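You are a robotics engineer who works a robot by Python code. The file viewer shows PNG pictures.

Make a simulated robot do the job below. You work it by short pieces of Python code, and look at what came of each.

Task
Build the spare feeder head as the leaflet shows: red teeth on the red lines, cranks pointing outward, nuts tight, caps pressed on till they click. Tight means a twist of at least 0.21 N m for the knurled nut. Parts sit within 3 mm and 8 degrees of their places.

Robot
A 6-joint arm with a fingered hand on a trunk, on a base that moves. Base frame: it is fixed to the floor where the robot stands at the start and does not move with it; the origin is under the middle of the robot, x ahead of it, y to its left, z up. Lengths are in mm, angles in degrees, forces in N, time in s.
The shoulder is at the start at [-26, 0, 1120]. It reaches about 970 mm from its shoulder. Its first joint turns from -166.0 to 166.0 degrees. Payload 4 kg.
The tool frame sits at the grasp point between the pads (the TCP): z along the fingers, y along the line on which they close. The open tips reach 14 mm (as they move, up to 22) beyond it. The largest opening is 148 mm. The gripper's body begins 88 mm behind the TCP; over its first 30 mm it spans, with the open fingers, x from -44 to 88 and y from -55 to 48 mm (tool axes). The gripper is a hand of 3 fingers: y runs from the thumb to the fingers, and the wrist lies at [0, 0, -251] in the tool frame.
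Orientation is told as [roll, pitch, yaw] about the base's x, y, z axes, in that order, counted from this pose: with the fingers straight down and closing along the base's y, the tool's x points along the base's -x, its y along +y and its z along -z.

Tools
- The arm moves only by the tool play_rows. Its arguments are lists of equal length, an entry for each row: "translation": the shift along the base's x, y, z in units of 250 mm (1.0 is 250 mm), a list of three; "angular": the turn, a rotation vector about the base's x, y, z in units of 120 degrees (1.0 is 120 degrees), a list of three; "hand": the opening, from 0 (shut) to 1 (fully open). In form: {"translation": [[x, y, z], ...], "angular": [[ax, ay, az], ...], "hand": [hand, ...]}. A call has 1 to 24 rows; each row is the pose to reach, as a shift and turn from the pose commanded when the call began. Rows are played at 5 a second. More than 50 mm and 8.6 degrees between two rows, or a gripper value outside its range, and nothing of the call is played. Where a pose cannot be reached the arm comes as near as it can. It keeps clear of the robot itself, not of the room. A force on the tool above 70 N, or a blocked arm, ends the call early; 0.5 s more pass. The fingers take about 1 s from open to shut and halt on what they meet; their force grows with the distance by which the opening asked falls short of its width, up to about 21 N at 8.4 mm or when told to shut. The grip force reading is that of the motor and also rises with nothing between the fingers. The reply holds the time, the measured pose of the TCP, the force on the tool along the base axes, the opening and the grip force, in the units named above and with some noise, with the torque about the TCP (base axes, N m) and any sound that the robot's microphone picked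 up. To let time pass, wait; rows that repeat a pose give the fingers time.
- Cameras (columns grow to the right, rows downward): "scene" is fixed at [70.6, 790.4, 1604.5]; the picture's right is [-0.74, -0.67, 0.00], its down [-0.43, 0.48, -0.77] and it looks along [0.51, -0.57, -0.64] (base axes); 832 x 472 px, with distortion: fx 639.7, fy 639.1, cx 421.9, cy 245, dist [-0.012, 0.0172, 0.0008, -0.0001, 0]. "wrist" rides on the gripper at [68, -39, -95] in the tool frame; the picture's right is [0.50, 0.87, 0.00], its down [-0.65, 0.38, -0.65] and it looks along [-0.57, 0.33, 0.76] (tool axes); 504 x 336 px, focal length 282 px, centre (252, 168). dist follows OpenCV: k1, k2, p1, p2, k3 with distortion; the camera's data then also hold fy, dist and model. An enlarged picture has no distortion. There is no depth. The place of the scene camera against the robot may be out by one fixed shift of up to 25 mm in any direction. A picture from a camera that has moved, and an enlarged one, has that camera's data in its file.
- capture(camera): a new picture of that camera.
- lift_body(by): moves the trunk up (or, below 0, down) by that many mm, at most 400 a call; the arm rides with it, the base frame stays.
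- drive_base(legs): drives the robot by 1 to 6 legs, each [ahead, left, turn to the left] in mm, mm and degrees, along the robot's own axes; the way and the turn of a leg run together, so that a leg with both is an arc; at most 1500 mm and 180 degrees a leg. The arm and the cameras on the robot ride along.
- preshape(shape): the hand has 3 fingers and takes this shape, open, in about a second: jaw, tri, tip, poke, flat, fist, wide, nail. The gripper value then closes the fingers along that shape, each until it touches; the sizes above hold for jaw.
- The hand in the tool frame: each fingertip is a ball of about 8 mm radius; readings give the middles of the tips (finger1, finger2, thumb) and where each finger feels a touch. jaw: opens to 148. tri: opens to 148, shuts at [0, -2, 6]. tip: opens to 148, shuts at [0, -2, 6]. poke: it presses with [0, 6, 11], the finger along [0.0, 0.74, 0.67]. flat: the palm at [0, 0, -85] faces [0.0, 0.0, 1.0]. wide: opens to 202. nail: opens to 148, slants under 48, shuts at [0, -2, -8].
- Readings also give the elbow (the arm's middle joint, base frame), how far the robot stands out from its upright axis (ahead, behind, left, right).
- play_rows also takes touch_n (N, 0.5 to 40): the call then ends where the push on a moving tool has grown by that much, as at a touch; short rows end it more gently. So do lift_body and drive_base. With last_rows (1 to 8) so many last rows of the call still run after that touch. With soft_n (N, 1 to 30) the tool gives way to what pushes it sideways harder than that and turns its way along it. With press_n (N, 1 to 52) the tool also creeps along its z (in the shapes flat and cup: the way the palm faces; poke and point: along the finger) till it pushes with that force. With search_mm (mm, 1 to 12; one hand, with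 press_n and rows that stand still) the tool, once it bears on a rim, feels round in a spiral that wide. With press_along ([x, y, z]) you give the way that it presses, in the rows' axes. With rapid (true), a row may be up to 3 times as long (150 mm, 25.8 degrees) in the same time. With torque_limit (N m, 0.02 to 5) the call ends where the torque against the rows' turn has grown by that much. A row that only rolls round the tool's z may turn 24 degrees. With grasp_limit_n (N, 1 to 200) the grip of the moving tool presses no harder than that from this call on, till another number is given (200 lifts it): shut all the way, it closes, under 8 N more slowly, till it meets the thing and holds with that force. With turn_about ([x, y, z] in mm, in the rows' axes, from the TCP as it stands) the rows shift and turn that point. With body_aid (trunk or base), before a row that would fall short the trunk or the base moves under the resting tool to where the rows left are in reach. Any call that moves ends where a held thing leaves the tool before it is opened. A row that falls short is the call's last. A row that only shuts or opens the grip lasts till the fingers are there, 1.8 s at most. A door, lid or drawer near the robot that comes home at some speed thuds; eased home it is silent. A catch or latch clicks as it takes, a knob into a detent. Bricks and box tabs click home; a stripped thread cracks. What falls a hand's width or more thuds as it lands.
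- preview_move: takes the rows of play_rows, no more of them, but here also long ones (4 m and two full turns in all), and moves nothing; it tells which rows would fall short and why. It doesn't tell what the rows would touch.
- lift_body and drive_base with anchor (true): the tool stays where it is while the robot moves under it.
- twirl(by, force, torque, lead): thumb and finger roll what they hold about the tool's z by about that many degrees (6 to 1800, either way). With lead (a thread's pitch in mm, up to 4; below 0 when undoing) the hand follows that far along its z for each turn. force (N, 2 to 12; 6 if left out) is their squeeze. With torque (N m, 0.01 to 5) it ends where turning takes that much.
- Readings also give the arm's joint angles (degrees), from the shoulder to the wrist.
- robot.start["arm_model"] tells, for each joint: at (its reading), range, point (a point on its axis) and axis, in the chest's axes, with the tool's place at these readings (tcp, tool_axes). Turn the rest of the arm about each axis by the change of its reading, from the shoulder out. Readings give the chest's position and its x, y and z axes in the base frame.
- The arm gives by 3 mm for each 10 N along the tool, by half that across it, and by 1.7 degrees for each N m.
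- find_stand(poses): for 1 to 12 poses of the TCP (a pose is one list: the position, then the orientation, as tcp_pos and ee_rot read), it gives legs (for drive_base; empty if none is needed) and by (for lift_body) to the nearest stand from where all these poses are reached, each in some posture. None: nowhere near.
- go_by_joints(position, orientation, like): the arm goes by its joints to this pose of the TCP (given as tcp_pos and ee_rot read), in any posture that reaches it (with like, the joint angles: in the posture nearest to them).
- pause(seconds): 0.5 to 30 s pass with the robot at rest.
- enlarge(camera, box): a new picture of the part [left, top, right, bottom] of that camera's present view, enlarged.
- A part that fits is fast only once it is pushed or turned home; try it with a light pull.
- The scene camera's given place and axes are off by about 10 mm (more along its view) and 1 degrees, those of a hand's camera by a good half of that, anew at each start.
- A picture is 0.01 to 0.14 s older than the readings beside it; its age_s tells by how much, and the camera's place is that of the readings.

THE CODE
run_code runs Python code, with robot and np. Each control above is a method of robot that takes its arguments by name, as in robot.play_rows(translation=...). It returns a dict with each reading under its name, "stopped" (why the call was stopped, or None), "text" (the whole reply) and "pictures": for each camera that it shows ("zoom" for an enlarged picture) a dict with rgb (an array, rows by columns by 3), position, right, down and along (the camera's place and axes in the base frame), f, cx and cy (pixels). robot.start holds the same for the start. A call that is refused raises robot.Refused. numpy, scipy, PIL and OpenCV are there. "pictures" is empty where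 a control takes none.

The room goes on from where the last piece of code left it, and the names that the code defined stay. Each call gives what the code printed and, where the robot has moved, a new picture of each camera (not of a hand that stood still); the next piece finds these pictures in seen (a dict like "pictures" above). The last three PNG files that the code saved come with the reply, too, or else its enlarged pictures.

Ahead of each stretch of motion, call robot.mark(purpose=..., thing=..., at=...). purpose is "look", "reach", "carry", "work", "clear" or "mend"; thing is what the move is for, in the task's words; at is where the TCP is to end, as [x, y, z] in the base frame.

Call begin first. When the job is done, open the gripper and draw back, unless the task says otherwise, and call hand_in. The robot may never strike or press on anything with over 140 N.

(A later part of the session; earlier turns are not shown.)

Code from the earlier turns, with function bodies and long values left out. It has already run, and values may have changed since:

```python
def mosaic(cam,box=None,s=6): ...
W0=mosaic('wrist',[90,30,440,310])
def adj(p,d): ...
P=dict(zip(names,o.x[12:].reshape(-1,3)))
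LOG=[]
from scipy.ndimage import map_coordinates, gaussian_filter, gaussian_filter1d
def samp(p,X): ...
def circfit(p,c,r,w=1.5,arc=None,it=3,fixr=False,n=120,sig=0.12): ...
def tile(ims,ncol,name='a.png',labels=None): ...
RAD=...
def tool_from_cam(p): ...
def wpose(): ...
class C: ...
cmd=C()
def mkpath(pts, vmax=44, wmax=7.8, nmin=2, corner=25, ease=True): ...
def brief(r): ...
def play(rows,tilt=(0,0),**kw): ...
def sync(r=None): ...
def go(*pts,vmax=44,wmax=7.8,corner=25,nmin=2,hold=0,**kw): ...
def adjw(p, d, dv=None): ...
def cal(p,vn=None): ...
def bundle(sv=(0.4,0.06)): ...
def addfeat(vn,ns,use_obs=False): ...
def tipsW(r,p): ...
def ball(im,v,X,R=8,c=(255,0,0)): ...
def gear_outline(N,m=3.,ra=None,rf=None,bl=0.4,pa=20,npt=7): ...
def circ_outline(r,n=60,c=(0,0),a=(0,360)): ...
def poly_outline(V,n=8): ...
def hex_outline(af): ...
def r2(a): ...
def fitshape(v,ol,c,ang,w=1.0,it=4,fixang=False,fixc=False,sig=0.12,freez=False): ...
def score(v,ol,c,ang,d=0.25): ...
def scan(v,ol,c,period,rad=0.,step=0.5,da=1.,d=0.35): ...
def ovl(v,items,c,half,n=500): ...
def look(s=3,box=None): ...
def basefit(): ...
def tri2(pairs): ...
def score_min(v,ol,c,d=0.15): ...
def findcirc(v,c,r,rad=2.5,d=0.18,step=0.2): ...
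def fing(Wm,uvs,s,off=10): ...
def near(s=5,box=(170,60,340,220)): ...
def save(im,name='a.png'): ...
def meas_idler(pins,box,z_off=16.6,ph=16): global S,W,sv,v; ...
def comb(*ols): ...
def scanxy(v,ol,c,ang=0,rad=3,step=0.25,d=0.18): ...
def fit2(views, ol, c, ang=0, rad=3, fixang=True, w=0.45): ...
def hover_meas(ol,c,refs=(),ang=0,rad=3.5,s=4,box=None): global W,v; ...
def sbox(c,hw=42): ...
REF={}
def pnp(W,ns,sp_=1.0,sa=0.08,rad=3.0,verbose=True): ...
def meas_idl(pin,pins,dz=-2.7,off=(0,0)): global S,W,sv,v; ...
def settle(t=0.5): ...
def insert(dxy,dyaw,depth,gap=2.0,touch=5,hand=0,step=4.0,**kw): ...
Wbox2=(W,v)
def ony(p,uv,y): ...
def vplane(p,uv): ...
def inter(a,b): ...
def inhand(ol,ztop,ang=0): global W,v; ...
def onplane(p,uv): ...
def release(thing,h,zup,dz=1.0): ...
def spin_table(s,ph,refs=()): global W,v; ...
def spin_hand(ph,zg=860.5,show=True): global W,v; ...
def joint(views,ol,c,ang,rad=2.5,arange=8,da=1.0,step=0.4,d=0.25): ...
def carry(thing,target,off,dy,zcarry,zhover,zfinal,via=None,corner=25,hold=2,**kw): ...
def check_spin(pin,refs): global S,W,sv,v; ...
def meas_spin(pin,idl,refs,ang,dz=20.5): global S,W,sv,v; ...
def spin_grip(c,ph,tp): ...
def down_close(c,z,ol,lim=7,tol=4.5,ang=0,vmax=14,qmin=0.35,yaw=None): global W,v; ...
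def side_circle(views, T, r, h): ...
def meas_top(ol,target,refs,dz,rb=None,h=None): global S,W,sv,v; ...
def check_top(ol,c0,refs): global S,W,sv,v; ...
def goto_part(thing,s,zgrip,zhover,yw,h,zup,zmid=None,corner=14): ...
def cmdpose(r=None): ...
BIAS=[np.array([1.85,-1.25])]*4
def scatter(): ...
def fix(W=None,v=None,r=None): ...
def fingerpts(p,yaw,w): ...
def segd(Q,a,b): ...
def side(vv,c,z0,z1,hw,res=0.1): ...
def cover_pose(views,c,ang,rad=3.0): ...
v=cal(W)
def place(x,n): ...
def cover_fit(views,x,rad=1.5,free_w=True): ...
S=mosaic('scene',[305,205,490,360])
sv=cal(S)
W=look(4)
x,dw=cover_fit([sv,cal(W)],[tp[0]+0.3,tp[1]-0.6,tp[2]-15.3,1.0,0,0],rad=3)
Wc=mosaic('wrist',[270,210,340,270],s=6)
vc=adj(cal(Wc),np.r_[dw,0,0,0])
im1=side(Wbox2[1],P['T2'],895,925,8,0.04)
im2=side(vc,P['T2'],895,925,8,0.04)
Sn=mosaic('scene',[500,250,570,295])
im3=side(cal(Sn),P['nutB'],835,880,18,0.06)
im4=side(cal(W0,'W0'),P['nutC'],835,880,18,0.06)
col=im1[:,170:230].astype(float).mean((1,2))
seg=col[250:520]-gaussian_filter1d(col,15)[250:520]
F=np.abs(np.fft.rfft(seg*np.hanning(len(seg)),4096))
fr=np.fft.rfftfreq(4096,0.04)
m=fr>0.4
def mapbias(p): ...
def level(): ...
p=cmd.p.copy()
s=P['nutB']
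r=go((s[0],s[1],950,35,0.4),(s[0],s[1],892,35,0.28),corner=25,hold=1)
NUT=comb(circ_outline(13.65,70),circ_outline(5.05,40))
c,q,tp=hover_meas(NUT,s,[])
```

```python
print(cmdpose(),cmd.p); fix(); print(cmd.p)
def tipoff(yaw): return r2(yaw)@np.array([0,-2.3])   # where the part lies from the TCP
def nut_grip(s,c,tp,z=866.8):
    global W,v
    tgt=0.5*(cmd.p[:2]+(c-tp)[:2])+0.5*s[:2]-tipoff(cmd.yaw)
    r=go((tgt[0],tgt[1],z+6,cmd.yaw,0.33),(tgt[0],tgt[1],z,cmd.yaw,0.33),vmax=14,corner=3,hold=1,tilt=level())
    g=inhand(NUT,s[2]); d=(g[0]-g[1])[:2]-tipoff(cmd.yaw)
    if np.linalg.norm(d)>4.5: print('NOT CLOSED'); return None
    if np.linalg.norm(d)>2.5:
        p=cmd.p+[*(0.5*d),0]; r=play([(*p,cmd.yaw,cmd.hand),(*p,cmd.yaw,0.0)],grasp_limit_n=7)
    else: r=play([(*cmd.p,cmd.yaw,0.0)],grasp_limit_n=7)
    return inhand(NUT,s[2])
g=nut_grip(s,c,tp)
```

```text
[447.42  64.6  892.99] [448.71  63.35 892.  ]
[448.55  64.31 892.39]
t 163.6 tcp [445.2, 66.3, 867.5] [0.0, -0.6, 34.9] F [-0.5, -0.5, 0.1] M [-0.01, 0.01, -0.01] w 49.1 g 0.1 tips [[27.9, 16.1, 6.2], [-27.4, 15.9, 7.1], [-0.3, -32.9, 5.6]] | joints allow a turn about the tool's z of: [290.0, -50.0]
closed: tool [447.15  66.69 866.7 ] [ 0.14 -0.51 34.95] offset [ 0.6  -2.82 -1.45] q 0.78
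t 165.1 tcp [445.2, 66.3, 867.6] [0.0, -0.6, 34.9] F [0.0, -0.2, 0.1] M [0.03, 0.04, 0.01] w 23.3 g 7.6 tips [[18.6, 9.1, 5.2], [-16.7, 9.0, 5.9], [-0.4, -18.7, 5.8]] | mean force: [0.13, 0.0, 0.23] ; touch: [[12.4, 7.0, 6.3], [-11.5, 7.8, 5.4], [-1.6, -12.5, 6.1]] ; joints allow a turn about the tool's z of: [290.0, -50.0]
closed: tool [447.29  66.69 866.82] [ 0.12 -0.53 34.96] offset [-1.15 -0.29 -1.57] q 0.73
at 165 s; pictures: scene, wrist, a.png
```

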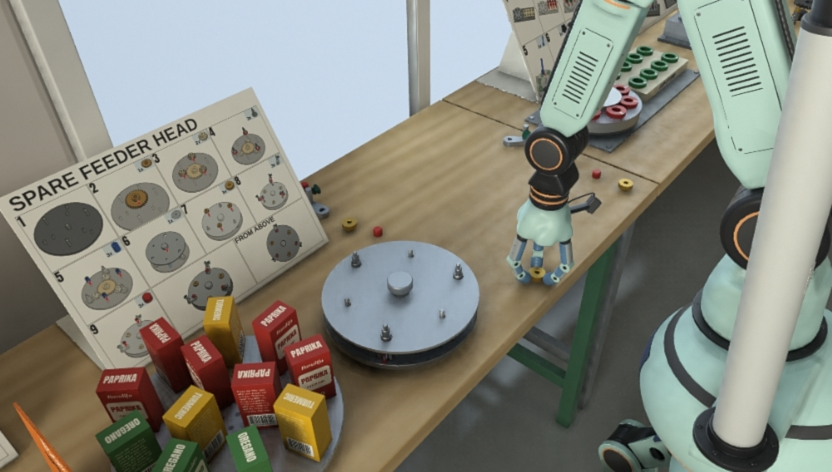

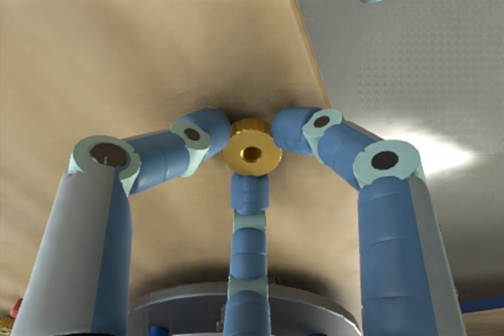

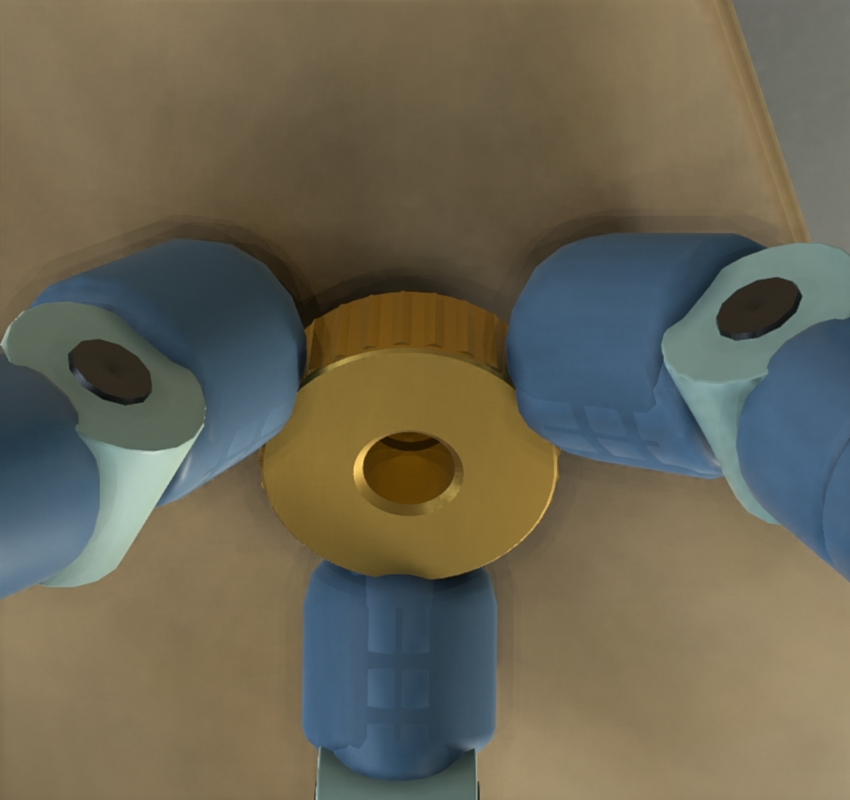

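```python
def tipoff(yaw): return np.zeros(2)
def refresh_tips():
    Sg=mosaic('scene',[315,230,490,375]); sg=cal(Sg)
    for i in '123':
        t_=findcirc(sg,np.array([*P['P'+i][:2],933.5]),2.6,2.0)
        if t_[2]>0.65: P['S'+i]=t_[0]; RAD['S'+i]=2.6
        print('S'+i,(t_[0]-P['P'+i])[:2],round(t_[2],2),end='; ')
        t_=findcirc(sg,P['T'+i],2.97,1.0); print('T'+i,(t_[0]-P['T'+i])[:2],round(t_[2],2))
    return Sg
Sg=refresh_tips()
fix(); r=carry('first knurled nut',P['T3'],g[0]-g[1],15,960,941,932,grasp_limit_n=9,corner=12)
T=meas_top(NUT,P['T3'],['S1','S2','S3','T1','T2'],-1.5); e=scatter()
```

```text
S1 [-0.22 -0.05] 0.88; T1 [ 0.03 -0.09] 0.66
S2 [-0.09 -0.12] 0.81; T2 [-0.03  0.05] 0.87
S3 [-0.28 -0.01] 0.94; T3 [ 0.   -0.08] 0.97
t 167.6 tcp [478.2, 279.5, 943.4] [-0.1, -0.6, 50.1] F [-0.9, 0.1, -0.2] M [0.0, -0.02, 0.0] w 23.4 g 5.9 tips [[17.1, 10.6, 4.9], [-17.6, 9.0, 5.9], [-0.4, -18.7, 5.8]] | mean force: [0.34, 0.12, -0.81] ; touch: [[11.9, 7.9, 6.2], [-11.9, 6.5, 5.5], [-1.2, -12.5, 5.4]] ; joints allow a turn about the tool's z of: [270.0, -70.0]
pnp ['S3'] [ 2.24 -1.04 -0.96 -0.02 -0.01 -0.02] res [0.01]
top [480.3  280.43 941.44] [0.21 0.21] [(np.float64(-0.0), np.float64(0.6), np.float64(-0.15)), (np.float64(0.0), np.float64(0.53), np.float64(0.03))] tool [481.34 282.25 941.1 ]
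need [-2.5 -0.7]
tool-cmd [3.35 2.58] scatter [1.84 4.07]
at 168 s; pictures: scene, wrist, a.png
```

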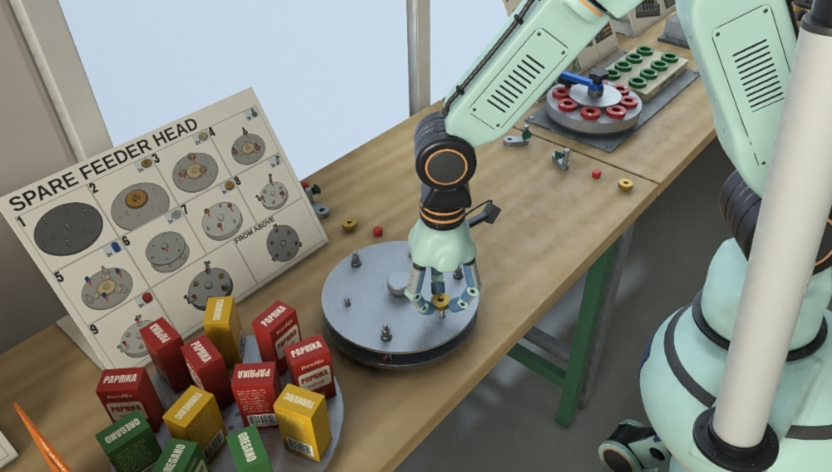

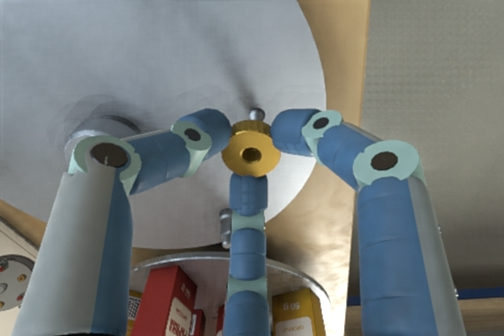

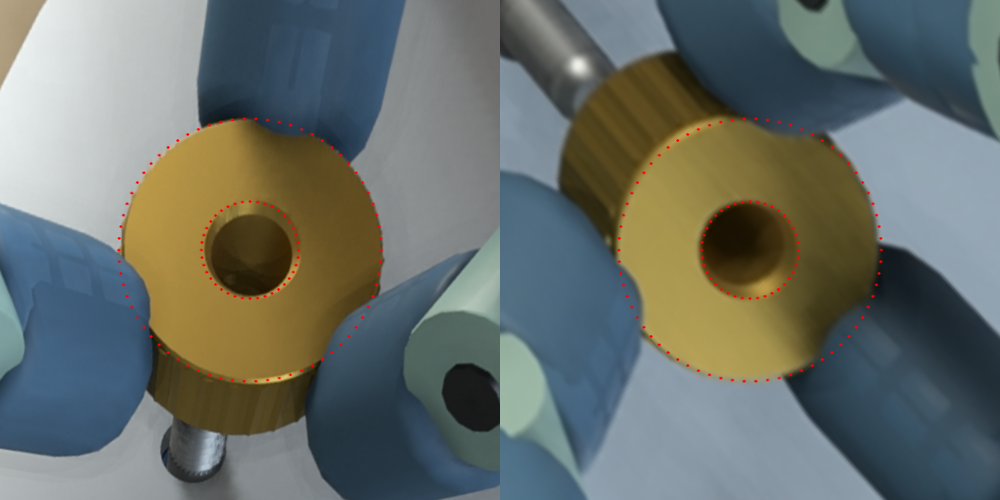

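```python
BIAS.pop()
sg=cal(Sg); ZC=906.75
for n,t_ in (('c1','T3'),('c2','T2'),('c3','T1'),('C1','P1'),('C2','P2'),('C3','P3')):
    R_=4.62 if n[0]=='c' else 8.53; c_,rr,q=findcirc(sg,np.array([P[t_][0]-0.6,P[t_][1]-0.4,ZC]),R_,0.6); REF[n]=(circ_outline(R_,60),c_,0); print(n,(c_-P[t_])[:2],round(rr,2),round(q,2))
c_,rr,q=circfit(sg,[560.9,280.7,ZC],119.3,w=1.5,n=360); print('rim',c_,rr,q); REF['rim']=(circ_outline(rr,240),c_,0)
c_,rr,q=circfit(sg,[560.9,280.7,931.4],18.4,w=0.8); print('knob',c_,rr,q); REF['knobT']=(circ_outline(rr,80),c_,0)
REFS=['S1','S2','S3','T1','T2','T3','c1','c2','c3','C1','C2','C3','knobT']
T=meas_top(NUT,P['T3'],['S1','S2','S3','c1','C3','C1','knobT'],0.3,14.1,10); e=scatter(); tile(v['dbg'][0],7,'b.png',v['dbg'][1])
```

```text
c1 [-0.46 -0.58] 4.67 0.6
c2 [-0.46 -0.46] 4.67 0.66
c3 [-0.47 -0.44] 4.63 0.64
C1 [-0.6  -0.33] 8.56 0.57
C2 [-0.46 -0.34] 8.6 0.67
C3 [-0.68 -0.34] 8.57 0.63
rim [560.93 280.67 906.75] 121.47803249592103 0.9861111111111112
knob [561.2  280.53 931.4 ] 18.31583253077636 0.7416666666666667
pnp ['S3', 'c1'] [ 1.7  -2.97  0.22 -0.   -0.01 -0.02] res [0.01 0.01]
top [480.34 280.04 940.95] [0.03 0.03] [(np.float64(-0.0), np.float64(0.58), np.float64(0.04)), (np.float64(-0.0), np.float64(0.54), np.float64(0.04))] tool [480.81 280.32 942.28]
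bottom-top [(array([0.11, 0.47]), np.float64(0.52)), (array([ 0.35, -0.47]), np.float64(0.55))]
need [-2.54 -0.31]
tool-cmd [2.81 0.65] scatter [1.31 2.14]
at 168 s; pictures: scene, wrist, a.png, b.png
```

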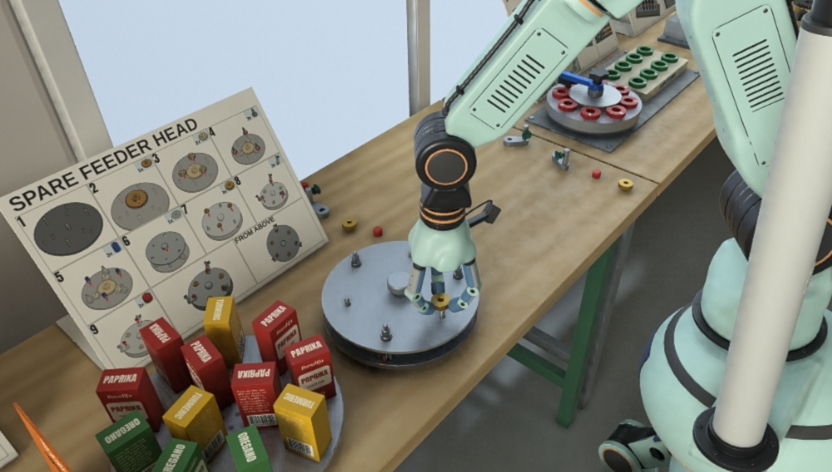

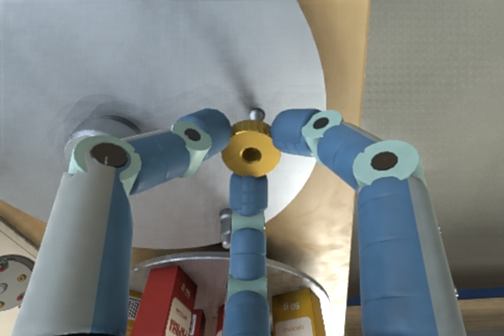

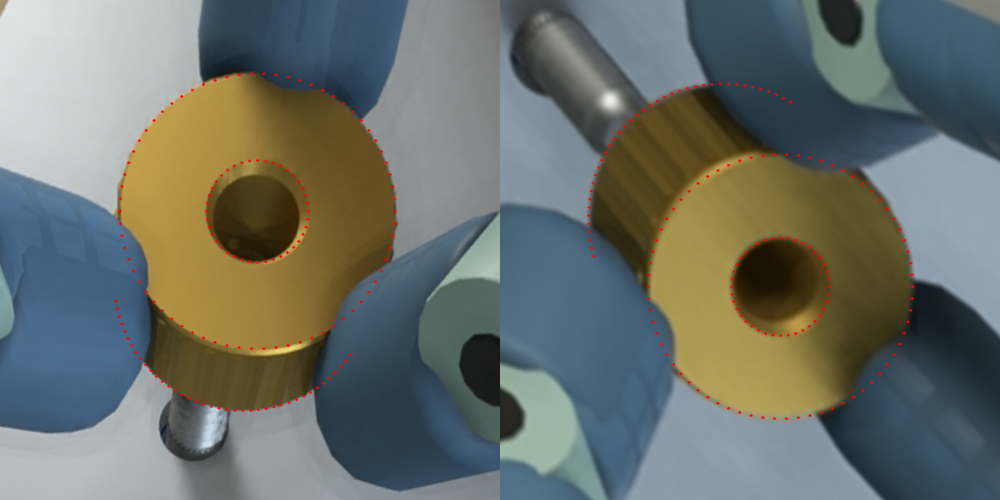

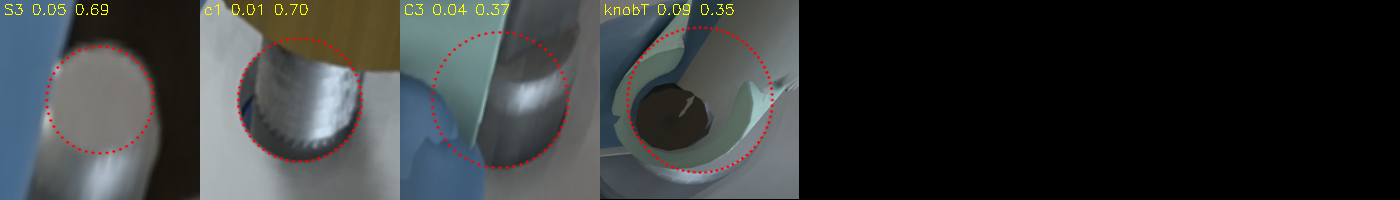

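```python
r=insert((-1.9,0.6),0,17,gap=5.5,touch=3,step=2.5)
T=meas_top(NUT,P['T3'],['S1','S2','S3','c1','C3','C1','rim'],-1.3,14.1,10); print('bottom z',T[2]-14.7)
```

```text
t 169.6 tcp [477.1, 280.6, 929.3] [-0.1, -0.6, 50.1] F [-0.1, -0.6, 1.0] M [0.02, -0.02, -0.04] w 24.6 g 8.4 tips [[17.1, 10.6, 4.9], [-16.6, 10.0, 4.7], [-0.1, -17.6, 4.6]] | touch: [[12.4, 7.6, 5.3], [-11.9, 7.3, 5.1], [-1.3, -13.0, 4.8]] ; joints allow a turn about the tool's z of: [270.0, -70.0] ; stopped in row 7: the force on the tool changed by as much as was asked; the commanded pose now lies on the row's line, as far along as the tool got
went down 14.1
pnp ['c1', 'C3'] [ 2.53 -0.25 -2.13 -0.02 -0.01  0.1 ] res [0.07 0.05]
top [478.02 279.83 927.02] [0.26 0.26] [(np.float64(0.0), np.float64(0.5), np.float64(-0.16)), (np.float64(0.0), np.float64(0.62), np.float64(0.06))] tool [479.64 281.66 926.31]
bottom-top [(array([0.55, 0.91]), np.float64(0.65)), (array([-0.11, -0.45]), np.float64(0.62))]
need [-0.21 -0.1 ]
bottom z 912.3206155424089
at 170 s; pictures: scene, wrist, a.png
```

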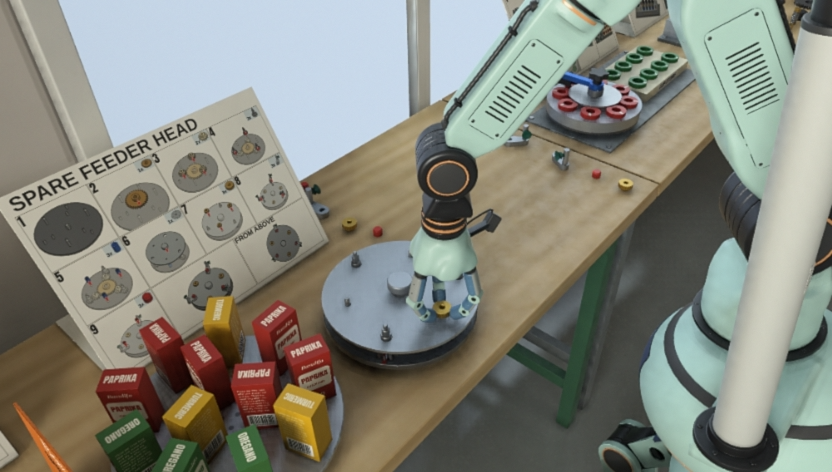

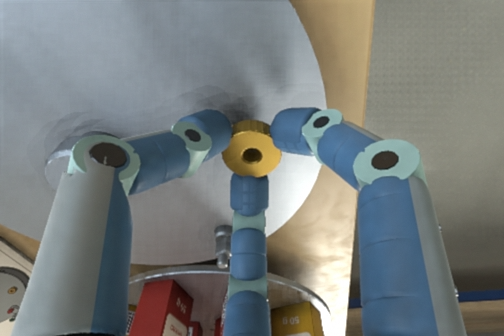

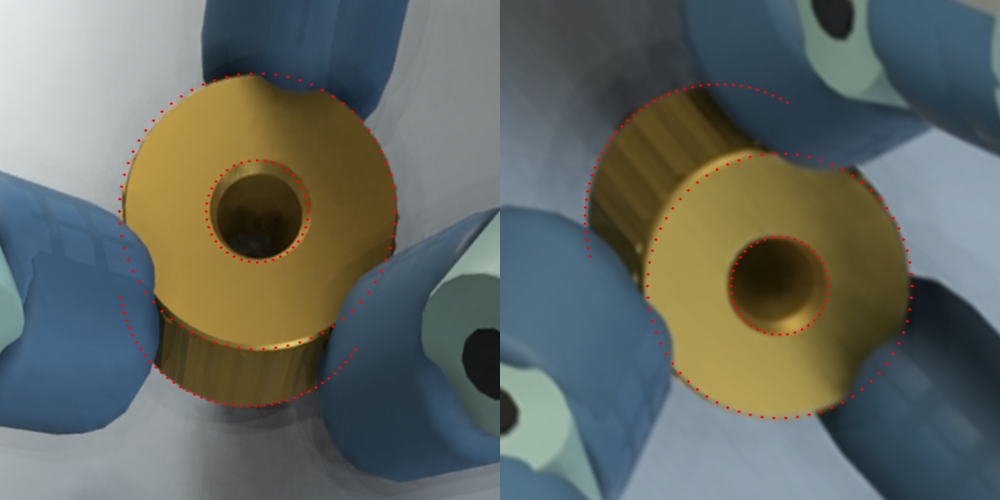

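```python
def nut_z(t_):
    global S,sv
    S=mosaic('scene',sbox([*P[t_][:2],920],48)); sv=cal(S); zs=np.arange(918,932,0.1); sc=[score_min(sv,NUT,np.array([*P[t_][:2],z]),0.2) for z in zs]; z=zs[int(np.argmax(sc))]
    f_=fitshape(sv,NUT,np.array([*P[t_][:2],z]),0,w=0.6,fixang=True,sig=0.08); print('nut top z',round(z,2),'gap to cover',round(z-14.75-ZC,2),'fit',(f_[0]-P[t_])[:2],round(f_[2],2)); save(S['rgb']); return z
nut_z('T3')
robot.mark(purpose='work',thing='first knurled nut',at=[477.8,279.7,923])
r=robot.twirl(by=720,lead=1.25,torque=0.27); brief(r)
nut_z('T3')
```

```text
nut top z 926.9 gap to cover 5.4 fit [0.01 0.03] 0.6
t 209.4 tcp [476.9, 281.1, 926.2] [-0.6, 0.4, -130.0] F [-0.1, -0.3, 0.2] M [0.02, -0.01, 0.01] w 35.7 g 0.0 tips [[22.4, 13.2, 6.7], [-21.8, 12.4, 5.9], [-0.3, -25.1, 5.9]] | mean force: [-0.03, 0.17, 0.08] ; fingers rolled: 720.0 ; strokes: 5
nut top z 924.2 gap to cover 2.7 fit [-0.07 -0.14] 0.42
at 209 s; pictures: scene, wrist, a.png
```

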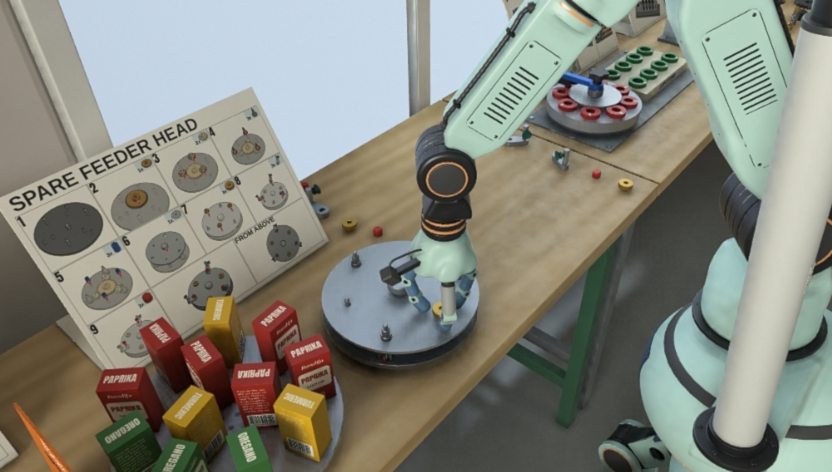

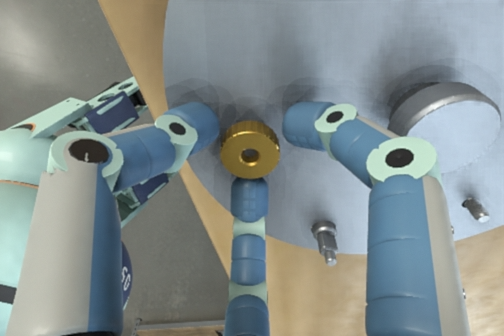

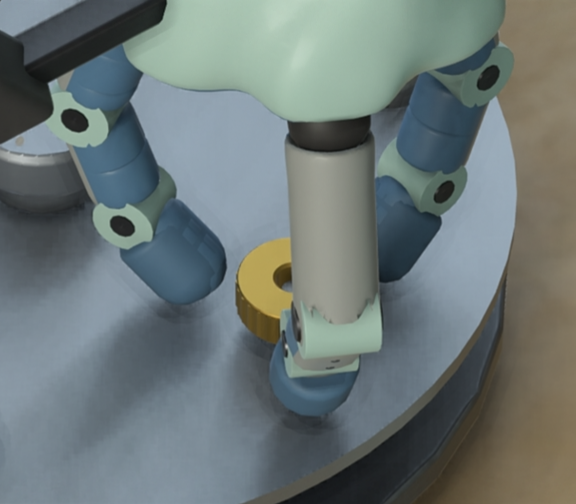

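```python
r=robot.twirl(by=1080,lead=1.25,torque=0.27); brief(r); print(r['text'])
nut_z('T3')
```

```text
t 270.6 tcp [497.3, 277.3, 925.2] [-0.9, -0.1, 160.0] F [22.0, -11.9, 11.7] M [-0.14, 0.13, 0.49] w 35.7 g 0.0 tips [[21.5, 12.6, 5.8], [-12.3, 17.6, 2.6], [-0.3, -25.1, 5.9]] | mean force: [11.04, -7.55, 4.62] ; touch: [-, [-19.4, 17.1, 4.7], -] ; fingers rolled: 970.0 ; strokes: 6
time_s: 270.6
tcp_pos: [497.3, 277.3, 925.2]
ee_rot: [-0.9, -0.1, 160.0]
contact_force: [22.0, -11.9, 11.7]
mean force: [11.04, -7.55, 4.62]
wrist_torque: [-0.14, 0.13, 0.49]
width: 35.7
grasp_force: 0.0
shape: tip
fingertips: [[21.5, 12.6, 5.8], [-12.3, 17.6, 2.6], [-0.3, -25.1, 5.9]]
touch: [-, [-19.4, 17.1, 4.7], -]
joint angles: [-35.2, 19.8, 0.0, 118.8, -7.3, 34.4, 151.1]
elbow: [320.6, 124.3, 1438.0]
trunk travel left (down, up): [-270.0, 47.0]
robot x, y, heading: [170.8, 31.9, 0.1]
stands out: [437.0, 280.0, 350.0, 260.0]
chest position: [114.3, 31.8, 1124.3]
chest axes: [[0.9902, 0.0008, -0.1393], [-0.0006, 1.0, 0.0015], [0.1393, -0.0014, 0.9902]]
fingers rolled: 970.0
strokes: 6
nut top z 921.7 gap to cover 0.2 fit [-0.07  0.  ] 0.59
at 271 s; pictures: scene, wrist, a.png
```

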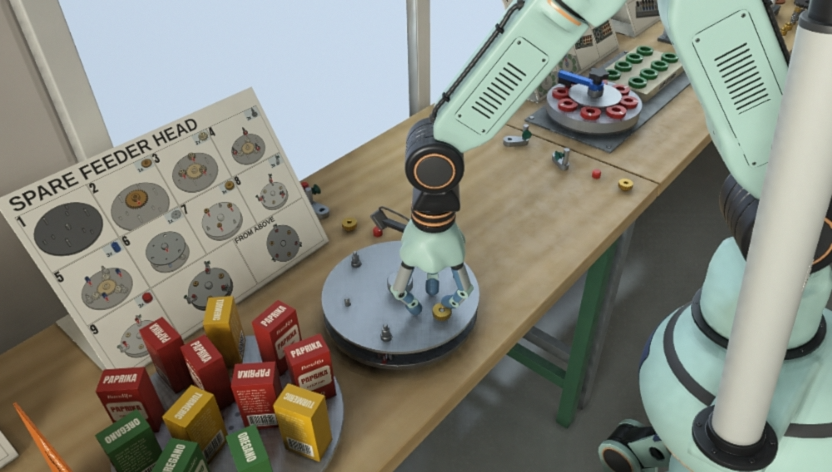

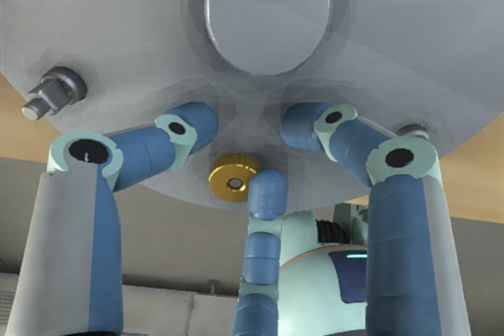

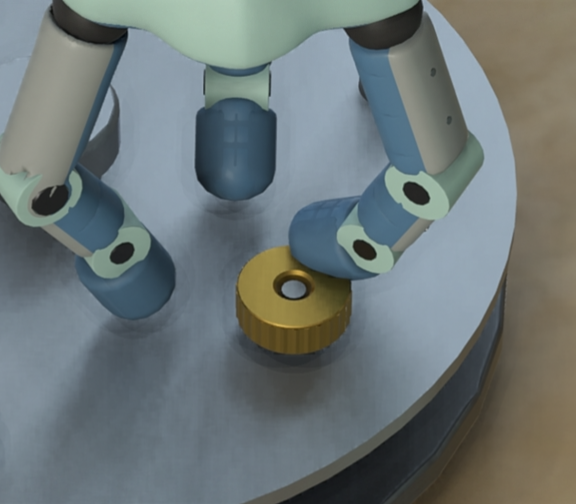

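```python
cmd.hand=35.7/148
print(robot.preview_move(translation=[[0,0,0]],angular=[[0,0,0]],hand=[cmd.hand])['text'])
print(cmdpose(), tool_from_cam(wpose()))
Sg2=refresh_tips(); save(Sg2['rgb'])
```

```text
every row is in reach
fingertips at the last pose, as now bent (base frame): [[507.0, 261.0, 916.0], [473.0, 267.0, 918.0], [499.0, 304.0, 916.0]]
[491.04 279.94 921.53] (array([498.17, 277.05, 925.76]), array([ -0.91,  -0.06, 159.93]))
S1 [-0.12 -0.81] 0.52; T1 [-0.9  -1.07] 0.5
S2 [-0.09 -0.14] 0.87; T2 [-0.03  0.04] 0.88
S3 [-0.29  0.01] 0.76; T3 [ 0.04 -0.09] 1.0
at 271 s; pictures: scene, wrist, a.png
```

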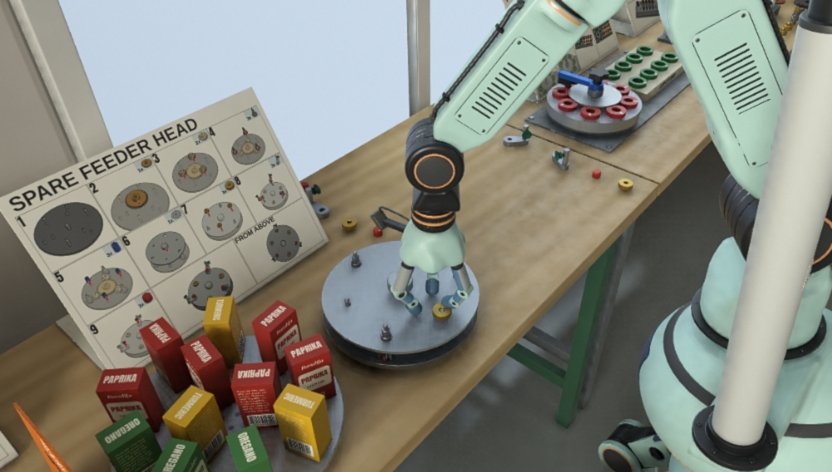

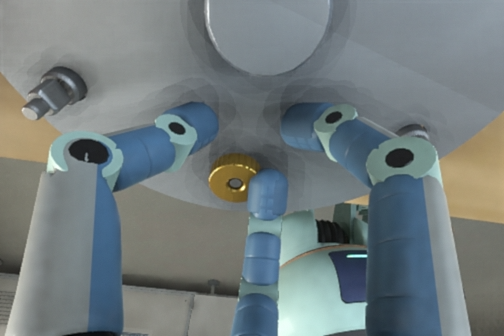

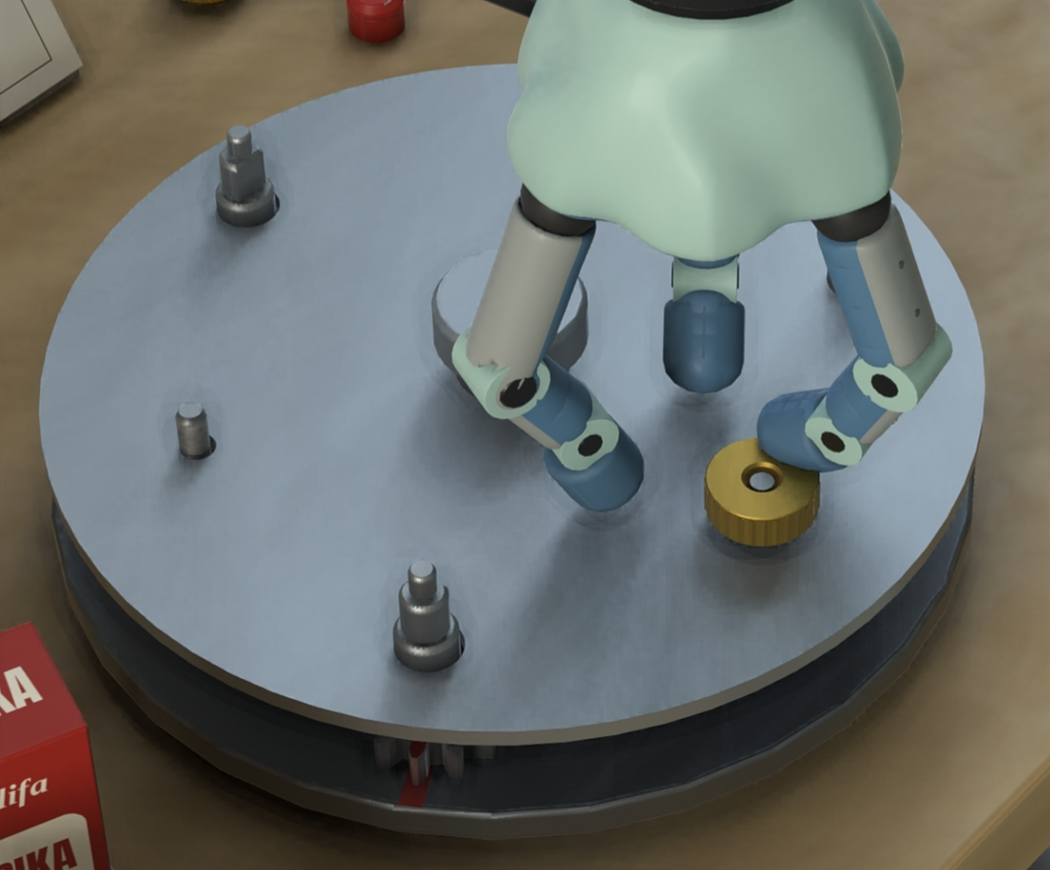

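```python
cp=cmdpose(); cmd.p=cp+mapbias(cp); cmd.yaw=-200.0; cmd.hand=35.7/148
robot.mark(purpose='mend',thing='first knurled nut',at=[477.8,279.7,923])
t=P['T3']
r=go((499.5,276.5,928,-200,0.2411),(499,276.5,946,-195,0.29),(t[0],t[1],946,-130,0.29),vmax=16,corner=5,tilt=(0.4,0.0))
print(level())
r=go((t[0],t[1],923.3,-120,0.29),vmax=12,hold=1,tilt=level())
g=inhand(NUT,921.6); print(cmd.p)
```

```text
t 273.5 tcp [476.0, 281.5, 947.7] [-0.8, 0.2, -130.4] F [-0.2, -0.1, 0.1] M [0.01, -0.03, 0.01] w 42.8 g 0.1 tips [[25.2, 14.1, 5.1], [-25.1, 15.0, 5.5], [-0.1, -29.4, 6.0]] | joints allow a turn about the tool's z of: [90.0, -250.0]
(np.float64(0.8159040178767138), np.float64(-0.16467353670986937))
t 274.9 tcp [475.4, 280.9, 923.3] [-1.4, 1.0, -120.3] F [0.0, 0.2, 0.3] M [-0.05, -0.01, 0.03] w 42.8 g 0.1 tips [[25.2, 14.1, 5.1], [-25.1, 15.0, 5.5], [-0.1, -29.4, 6.0]] | joints allow a turn about the tool's z of: [100.0, -240.0]
closed: tool [474.75 281.41 924.53] [  -1.43    0.96 -120.35] offset [ 0.68  0.05 -2.93] q 0.7
[477.8  279.73 923.3 ]
at 275 s; pictures: scene, wrist, a.png
```

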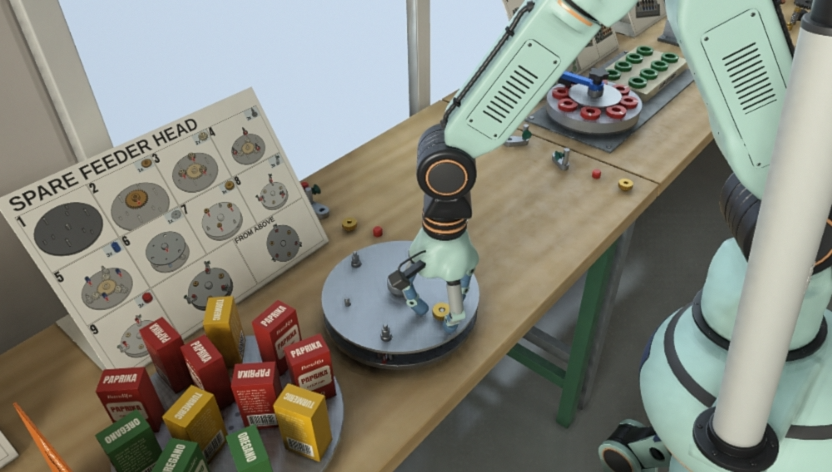

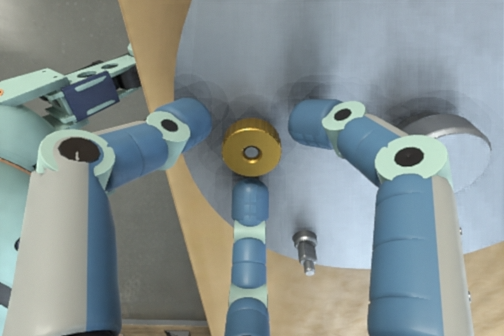

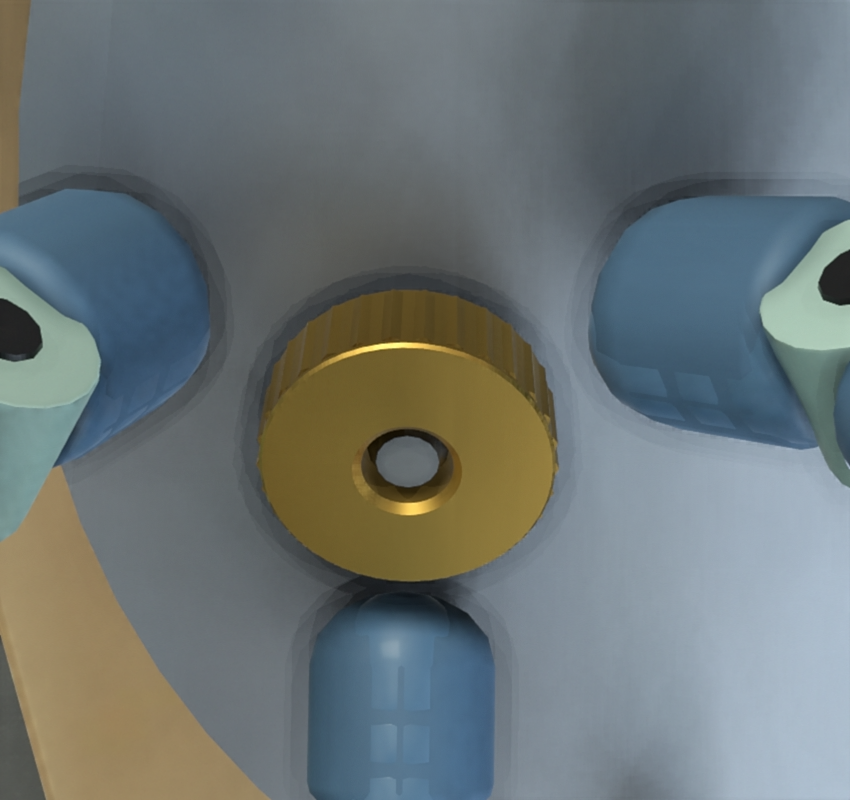

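```python
def level():
    e1=tool_from_cam(wpose())[1]; e2=np.array(LOG[-1]['ee_rot']); return tuple(-r2(e2[2])@(0.5*(e1[:2]+e2[:2])))
robot.mark(purpose='work',thing='first knurled nut',at=[477.8,279.7,923])
p=cmd.p+[0.3,0,-0.3]
r=play([(*p,cmd.yaw,0.29)],tilt=level())
r=play([(*p,cmd.yaw,0.0),(*p,cmd.yaw,0.0)],grasp_limit_n=200)
g=inhand(NUT,921.6); Wn0=(W,v); y0=cmd.yaw
r=play([(*p,y0-2.5*i,0.0) for i in range(1,21)],torque_limit=0.28)
print('turned',y0-r['ee_rot'][2])
```

```text
t 275.5 tcp [476.8, 280.8, 924.7] [0.2, 0.1, -120.2] F [-0.6, -0.1, 0.2] M [0.03, -0.01, -0.01] w 42.8 g 0.0 tips [[25.2, 14.1, 5.1], [-25.1, 15.0, 5.5], [-0.1, -29.4, 6.0]] | joints allow a turn about the tool's z of: [90.0, -240.0]
t 277.0 tcp [477.3, 280.8, 923.9] [0.2, 0.1, -120.3] F [-0.2, -0.5, 0.0] M [-0.02, 0.0, 0.03] w 24.5 g 15.3 tips [[16.7, 8.0, 5.0], [-16.0, 9.6, 6.1], [0.4, -19.5, 4.8]] | mean force: [-0.5, -0.22, 0.06] ; touch: [[11.5, 6.7, 5.0], [-12.3, 5.9, 5.7], [-0.1, -14.2, 5.4]] ; joints allow a turn about the tool's z of: [90.0, -240.0]
closed: tool [475.94 280.7  924.99] [   0.2     0.04 -120.4 ] offset [-0.26 -0.7  -3.39] q 0.55
t 279.9 tcp [477.6, 280.8, 923.4] [0.1, -0.1, -138.6] F [0.9, -0.8, -0.2] M [0.0, 0.04, 0.34] w 24.0 g 21.3 tips [[15.5, 6.7, 3.8], [-14.1, 11.9, 4.8], [0.4, -19.5, 4.8]] | touch: [[12.1, 4.6, 3.7], [-10.9, 8.3, 4.5], [0.0, -14.3, 4.4]] ; joints allow a turn about the tool's z of: [80.0, -260.0] ; stopped in row 9: the torque grew by the amount asked; the commanded pose is now the measured one
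turned 18.599999999999994
at 280 s; pictures: scene, wrist, a.png
```

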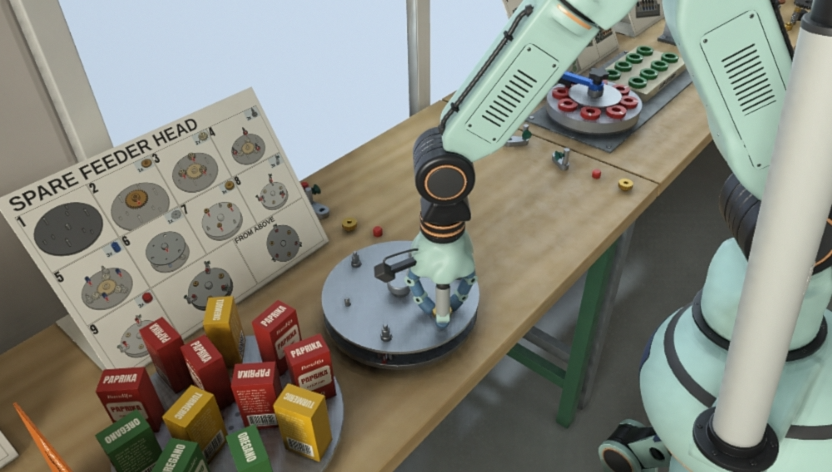

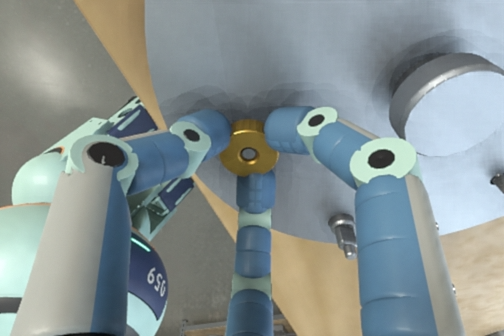

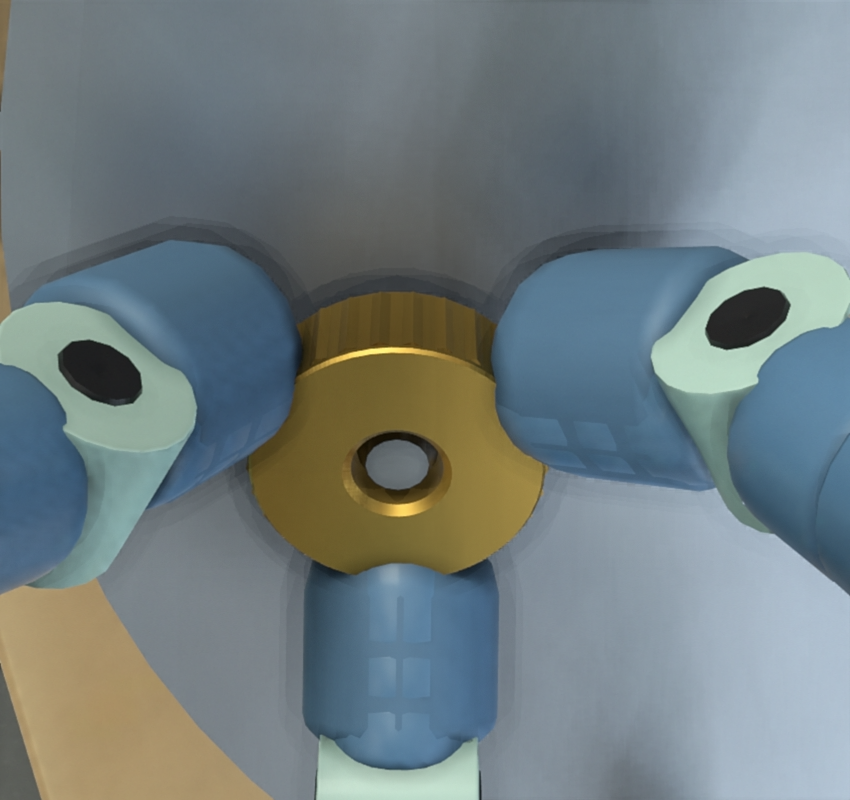

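```python
release('first knurled nut',0.29,958); print(cmd.p,cmd.yaw)
s=P['nutA']; r=goto_part('second knurled nut',s,866.5,892,-90,0.29,960,945,corner=14)
c,q,tp=hover_meas(NUT,s,[]); print(cmd.p)
def nut_grip(s,c,tp,z=866.8):
    tgt=0.5*(cmd.p[:2]+(c-tp)[:2])+0.5*s[:2]
    r=go((tgt[0],tgt[1],z,cmd.yaw,cmd.hand),vmax=14,hold=1,tilt=level())
    g=inhand(NUT,s[2]); d=(g[0]-g[1])[:2]
    if np.linalg.norm(d)>4.5: print('NOT CLOSED'); return None
    if np.linalg.norm(d)>2.5:
        p=cmd.p+[*(0.5*d),0]; r=play([(*p,cmd.yaw,cmd.hand),(*p,cmd.yaw,0.0)],grasp_limit_n=7)
    else: r=play([(*cmd.p,cmd.yaw,0.0)],grasp_limit_n=7)
    return inhand(NUT,s[2])
g=nut_grip(s,c,tp) if q>0.45 else None
```

```text
t 281.1 tcp [477.4, 280.7, 923.4] [0.3, -0.1, -139.0] F [-0.5, -0.3, -0.5] M [0.01, -0.01, 0.01] w 43.5 g 0.0 tips [[26.2, 13.7, 5.6], [-26.1, 15.3, 5.6], [0.4, -28.1, 5.7]] | mean force: [0.12, -0.08, 0.2] ; joints allow a turn about the tool's z of: [80.0, -260.0]
[477.76 279.55 922.3 ] -139.02170260368706
t 284.7 tcp [459.5, -270.8, 892.8] [0.0, 0.0, -89.9] F [0.5, -0.3, -0.2] M [0.0, 0.0, -0.03] w 43.7 g 0.2 tips [[26.9, 15.5, 6.3], [-25.4, 14.9, 6.1], [0.4, -28.1, 5.7]] | joints allow a turn about the tool's z of: [220.0, -120.0]
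seen at [ 459.64 -272.72  865.22] q 0.87 map [ 460.38 -271.29  865.22] tool [ 459.01 -270.95  893.04] reading [459.5, -270.8, 892.8]
[ 460.38 -271.29  892.  ]
t 286.0 tcp [458.5, -270.7, 866.5] [0.1, -0.1, -90.0] F [0.4, -0.5, -0.5] M [-0.01, -0.01, 0.02] w 43.7 g 0.1 tips [[26.9, 15.5, 6.3], [-25.4, 14.9, 6.1], [0.4, -28.1, 5.7]] | joints allow a turn about the tool's z of: [220.0, -120.0]
closed: tool [ 458.4  -271.32  867.37] [  0.07  -0.11 -89.93] offset [ 1.15 -1.22 -2.15] q 0.89
t 287.7 tcp [458.5, -270.8, 866.4] [0.1, -0.1, -90.0] F [0.0, 0.7, 0.2] M [0.0, 0.05, 0.0] w 24.5 g 5.2 tips [[16.3, 9.3, 6.9], [-17.3, 8.2, 6.0], [-0.2, -18.1, 4.3]] | mean force: [0.11, -0.08, 0.1] ; touch: [[12.0, 7.2, 5.8], [-12.0, 6.4, 6.5], [0.9, -12.9, 5.4]] ; joints allow a turn about the tool's z of: [220.0, -120.0]
closed: tool [ 458.41 -271.35  867.29] [  0.08  -0.12 -89.94] offset [ 0.35 -0.53 -2.08] q 0.57
at 288 s; pictures: scene, wrist, a.png
```

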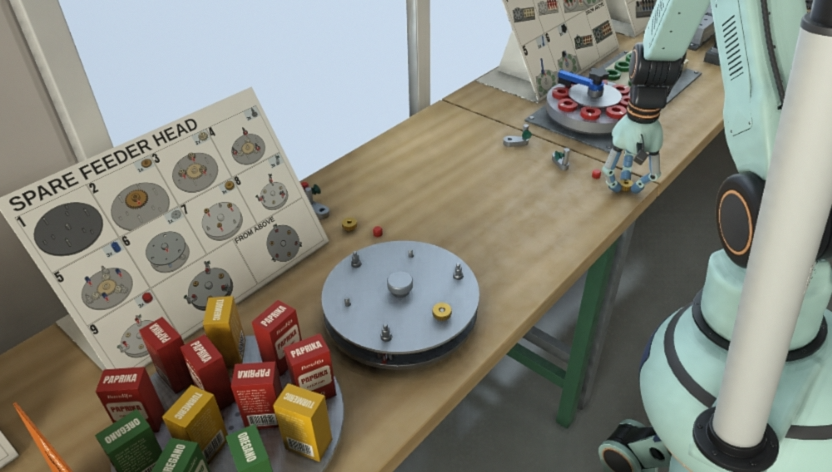

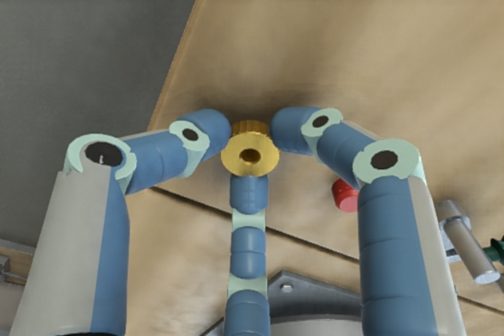

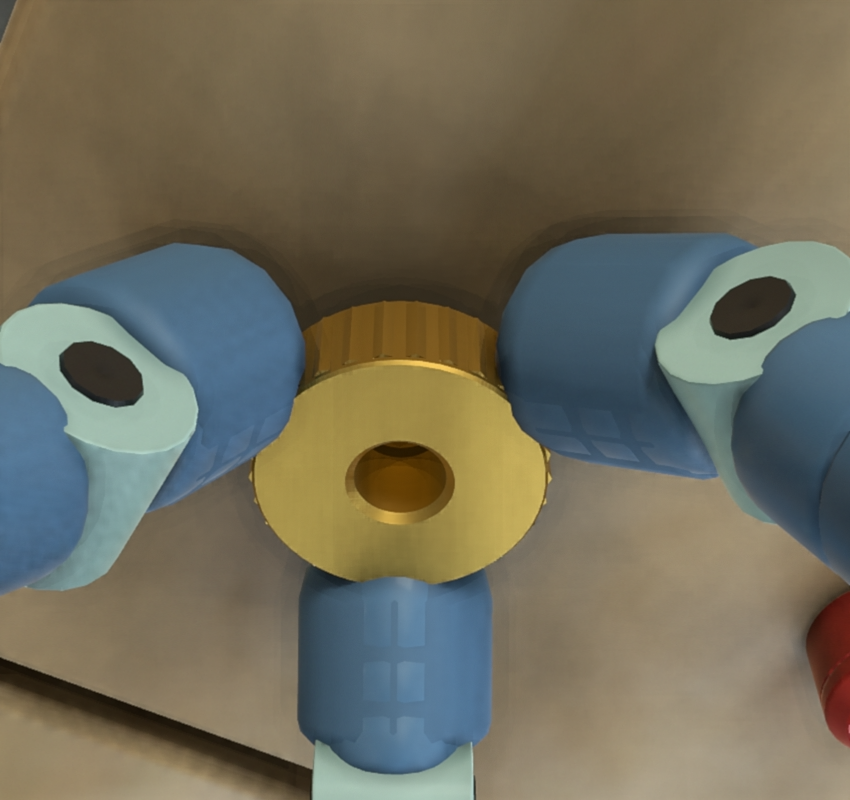

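```python
REF['nut3']=(NUT,np.array([*P['T3'][:2],921.65]),0)
REFS=['S1','S2','S3','T2','c2','c3','C1','C2','C3','knobT','nut3','rim']
fix(); r=carry('second knurled nut',P['T1'],g[0]-g[1],150,956,940.5,929,grasp_limit_n=9,corner=14)
T=meas_top(NUT,P['T1'],REFS,-1.5,14.1,10); e=scatter(); print(level())
```

```text
t 293.0 tcp [603.0, 204.7, 940.3] [0.1, 0.0, 60.2] F [-0.4, -0.3, 0.2] M [-0.01, 0.02, 0.0] w 24.0 g 6.7 tips [[16.3, 9.3, 6.9], [-16.6, 10.2, 5.6], [-0.3, -18.0, 4.6]] | touch: [[12.2, 8.3, 6.0], [-11.4, 7.7, 5.8], [0.8, -13.1, 5.4]] ; joints allow a turn about the tool's z of: [300.0, -40.0]
t 293.4 tcp [603.0, 204.7, 940.3] [0.1, 0.0, 60.2] F [1.0, -0.3, -0.5] M [0.01, 0.05, 0.03] w 24.3 g 6.2 tips [[17.0, 10.3, 5.8], [-16.6, 10.2, 5.6], [0.2, -18.8, 4.9]] | mean force: [0.04, 0.05, -0.86] ; touch: [[11.8, 7.8, 6.2], [-12.3, 7.3, 5.8], [0.7, -12.5, 4.9]] ; joints allow a turn about the tool's z of: [300.0, -40.0]
pnp ['S1', 'c2', 'C1', 'C2', 'C3', 'knobT', 'rim'] [ 0.83 -1.75 -0.53  0.09  0.03  0.18] res [0.35 0.79 0.28 0.09 0.05 0.51 0.09]
top [604.41 204.18 938.  ] [0.12 0.12] [(np.float64(0.0), np.float64(0.63), np.float64(0.06)), (np.float64(-0.0), np.float64(0.55), np.float64(0.11))] tool [605.29 203.93 939.16]
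bottom-top [(array([0.15, 0.5 ]), np.float64(0.6)), (array([0.44, 0.27]), np.float64(0.42))]
need [0.21 5.28]
tool-cmd [ 0.62 -3.29] scatter [-1.07 -2.1 ]
(np.float64(-0.02294888341811285), np.float64(-0.07509913375743979))
at 293 s; pictures: scene, wrist, a.png
```

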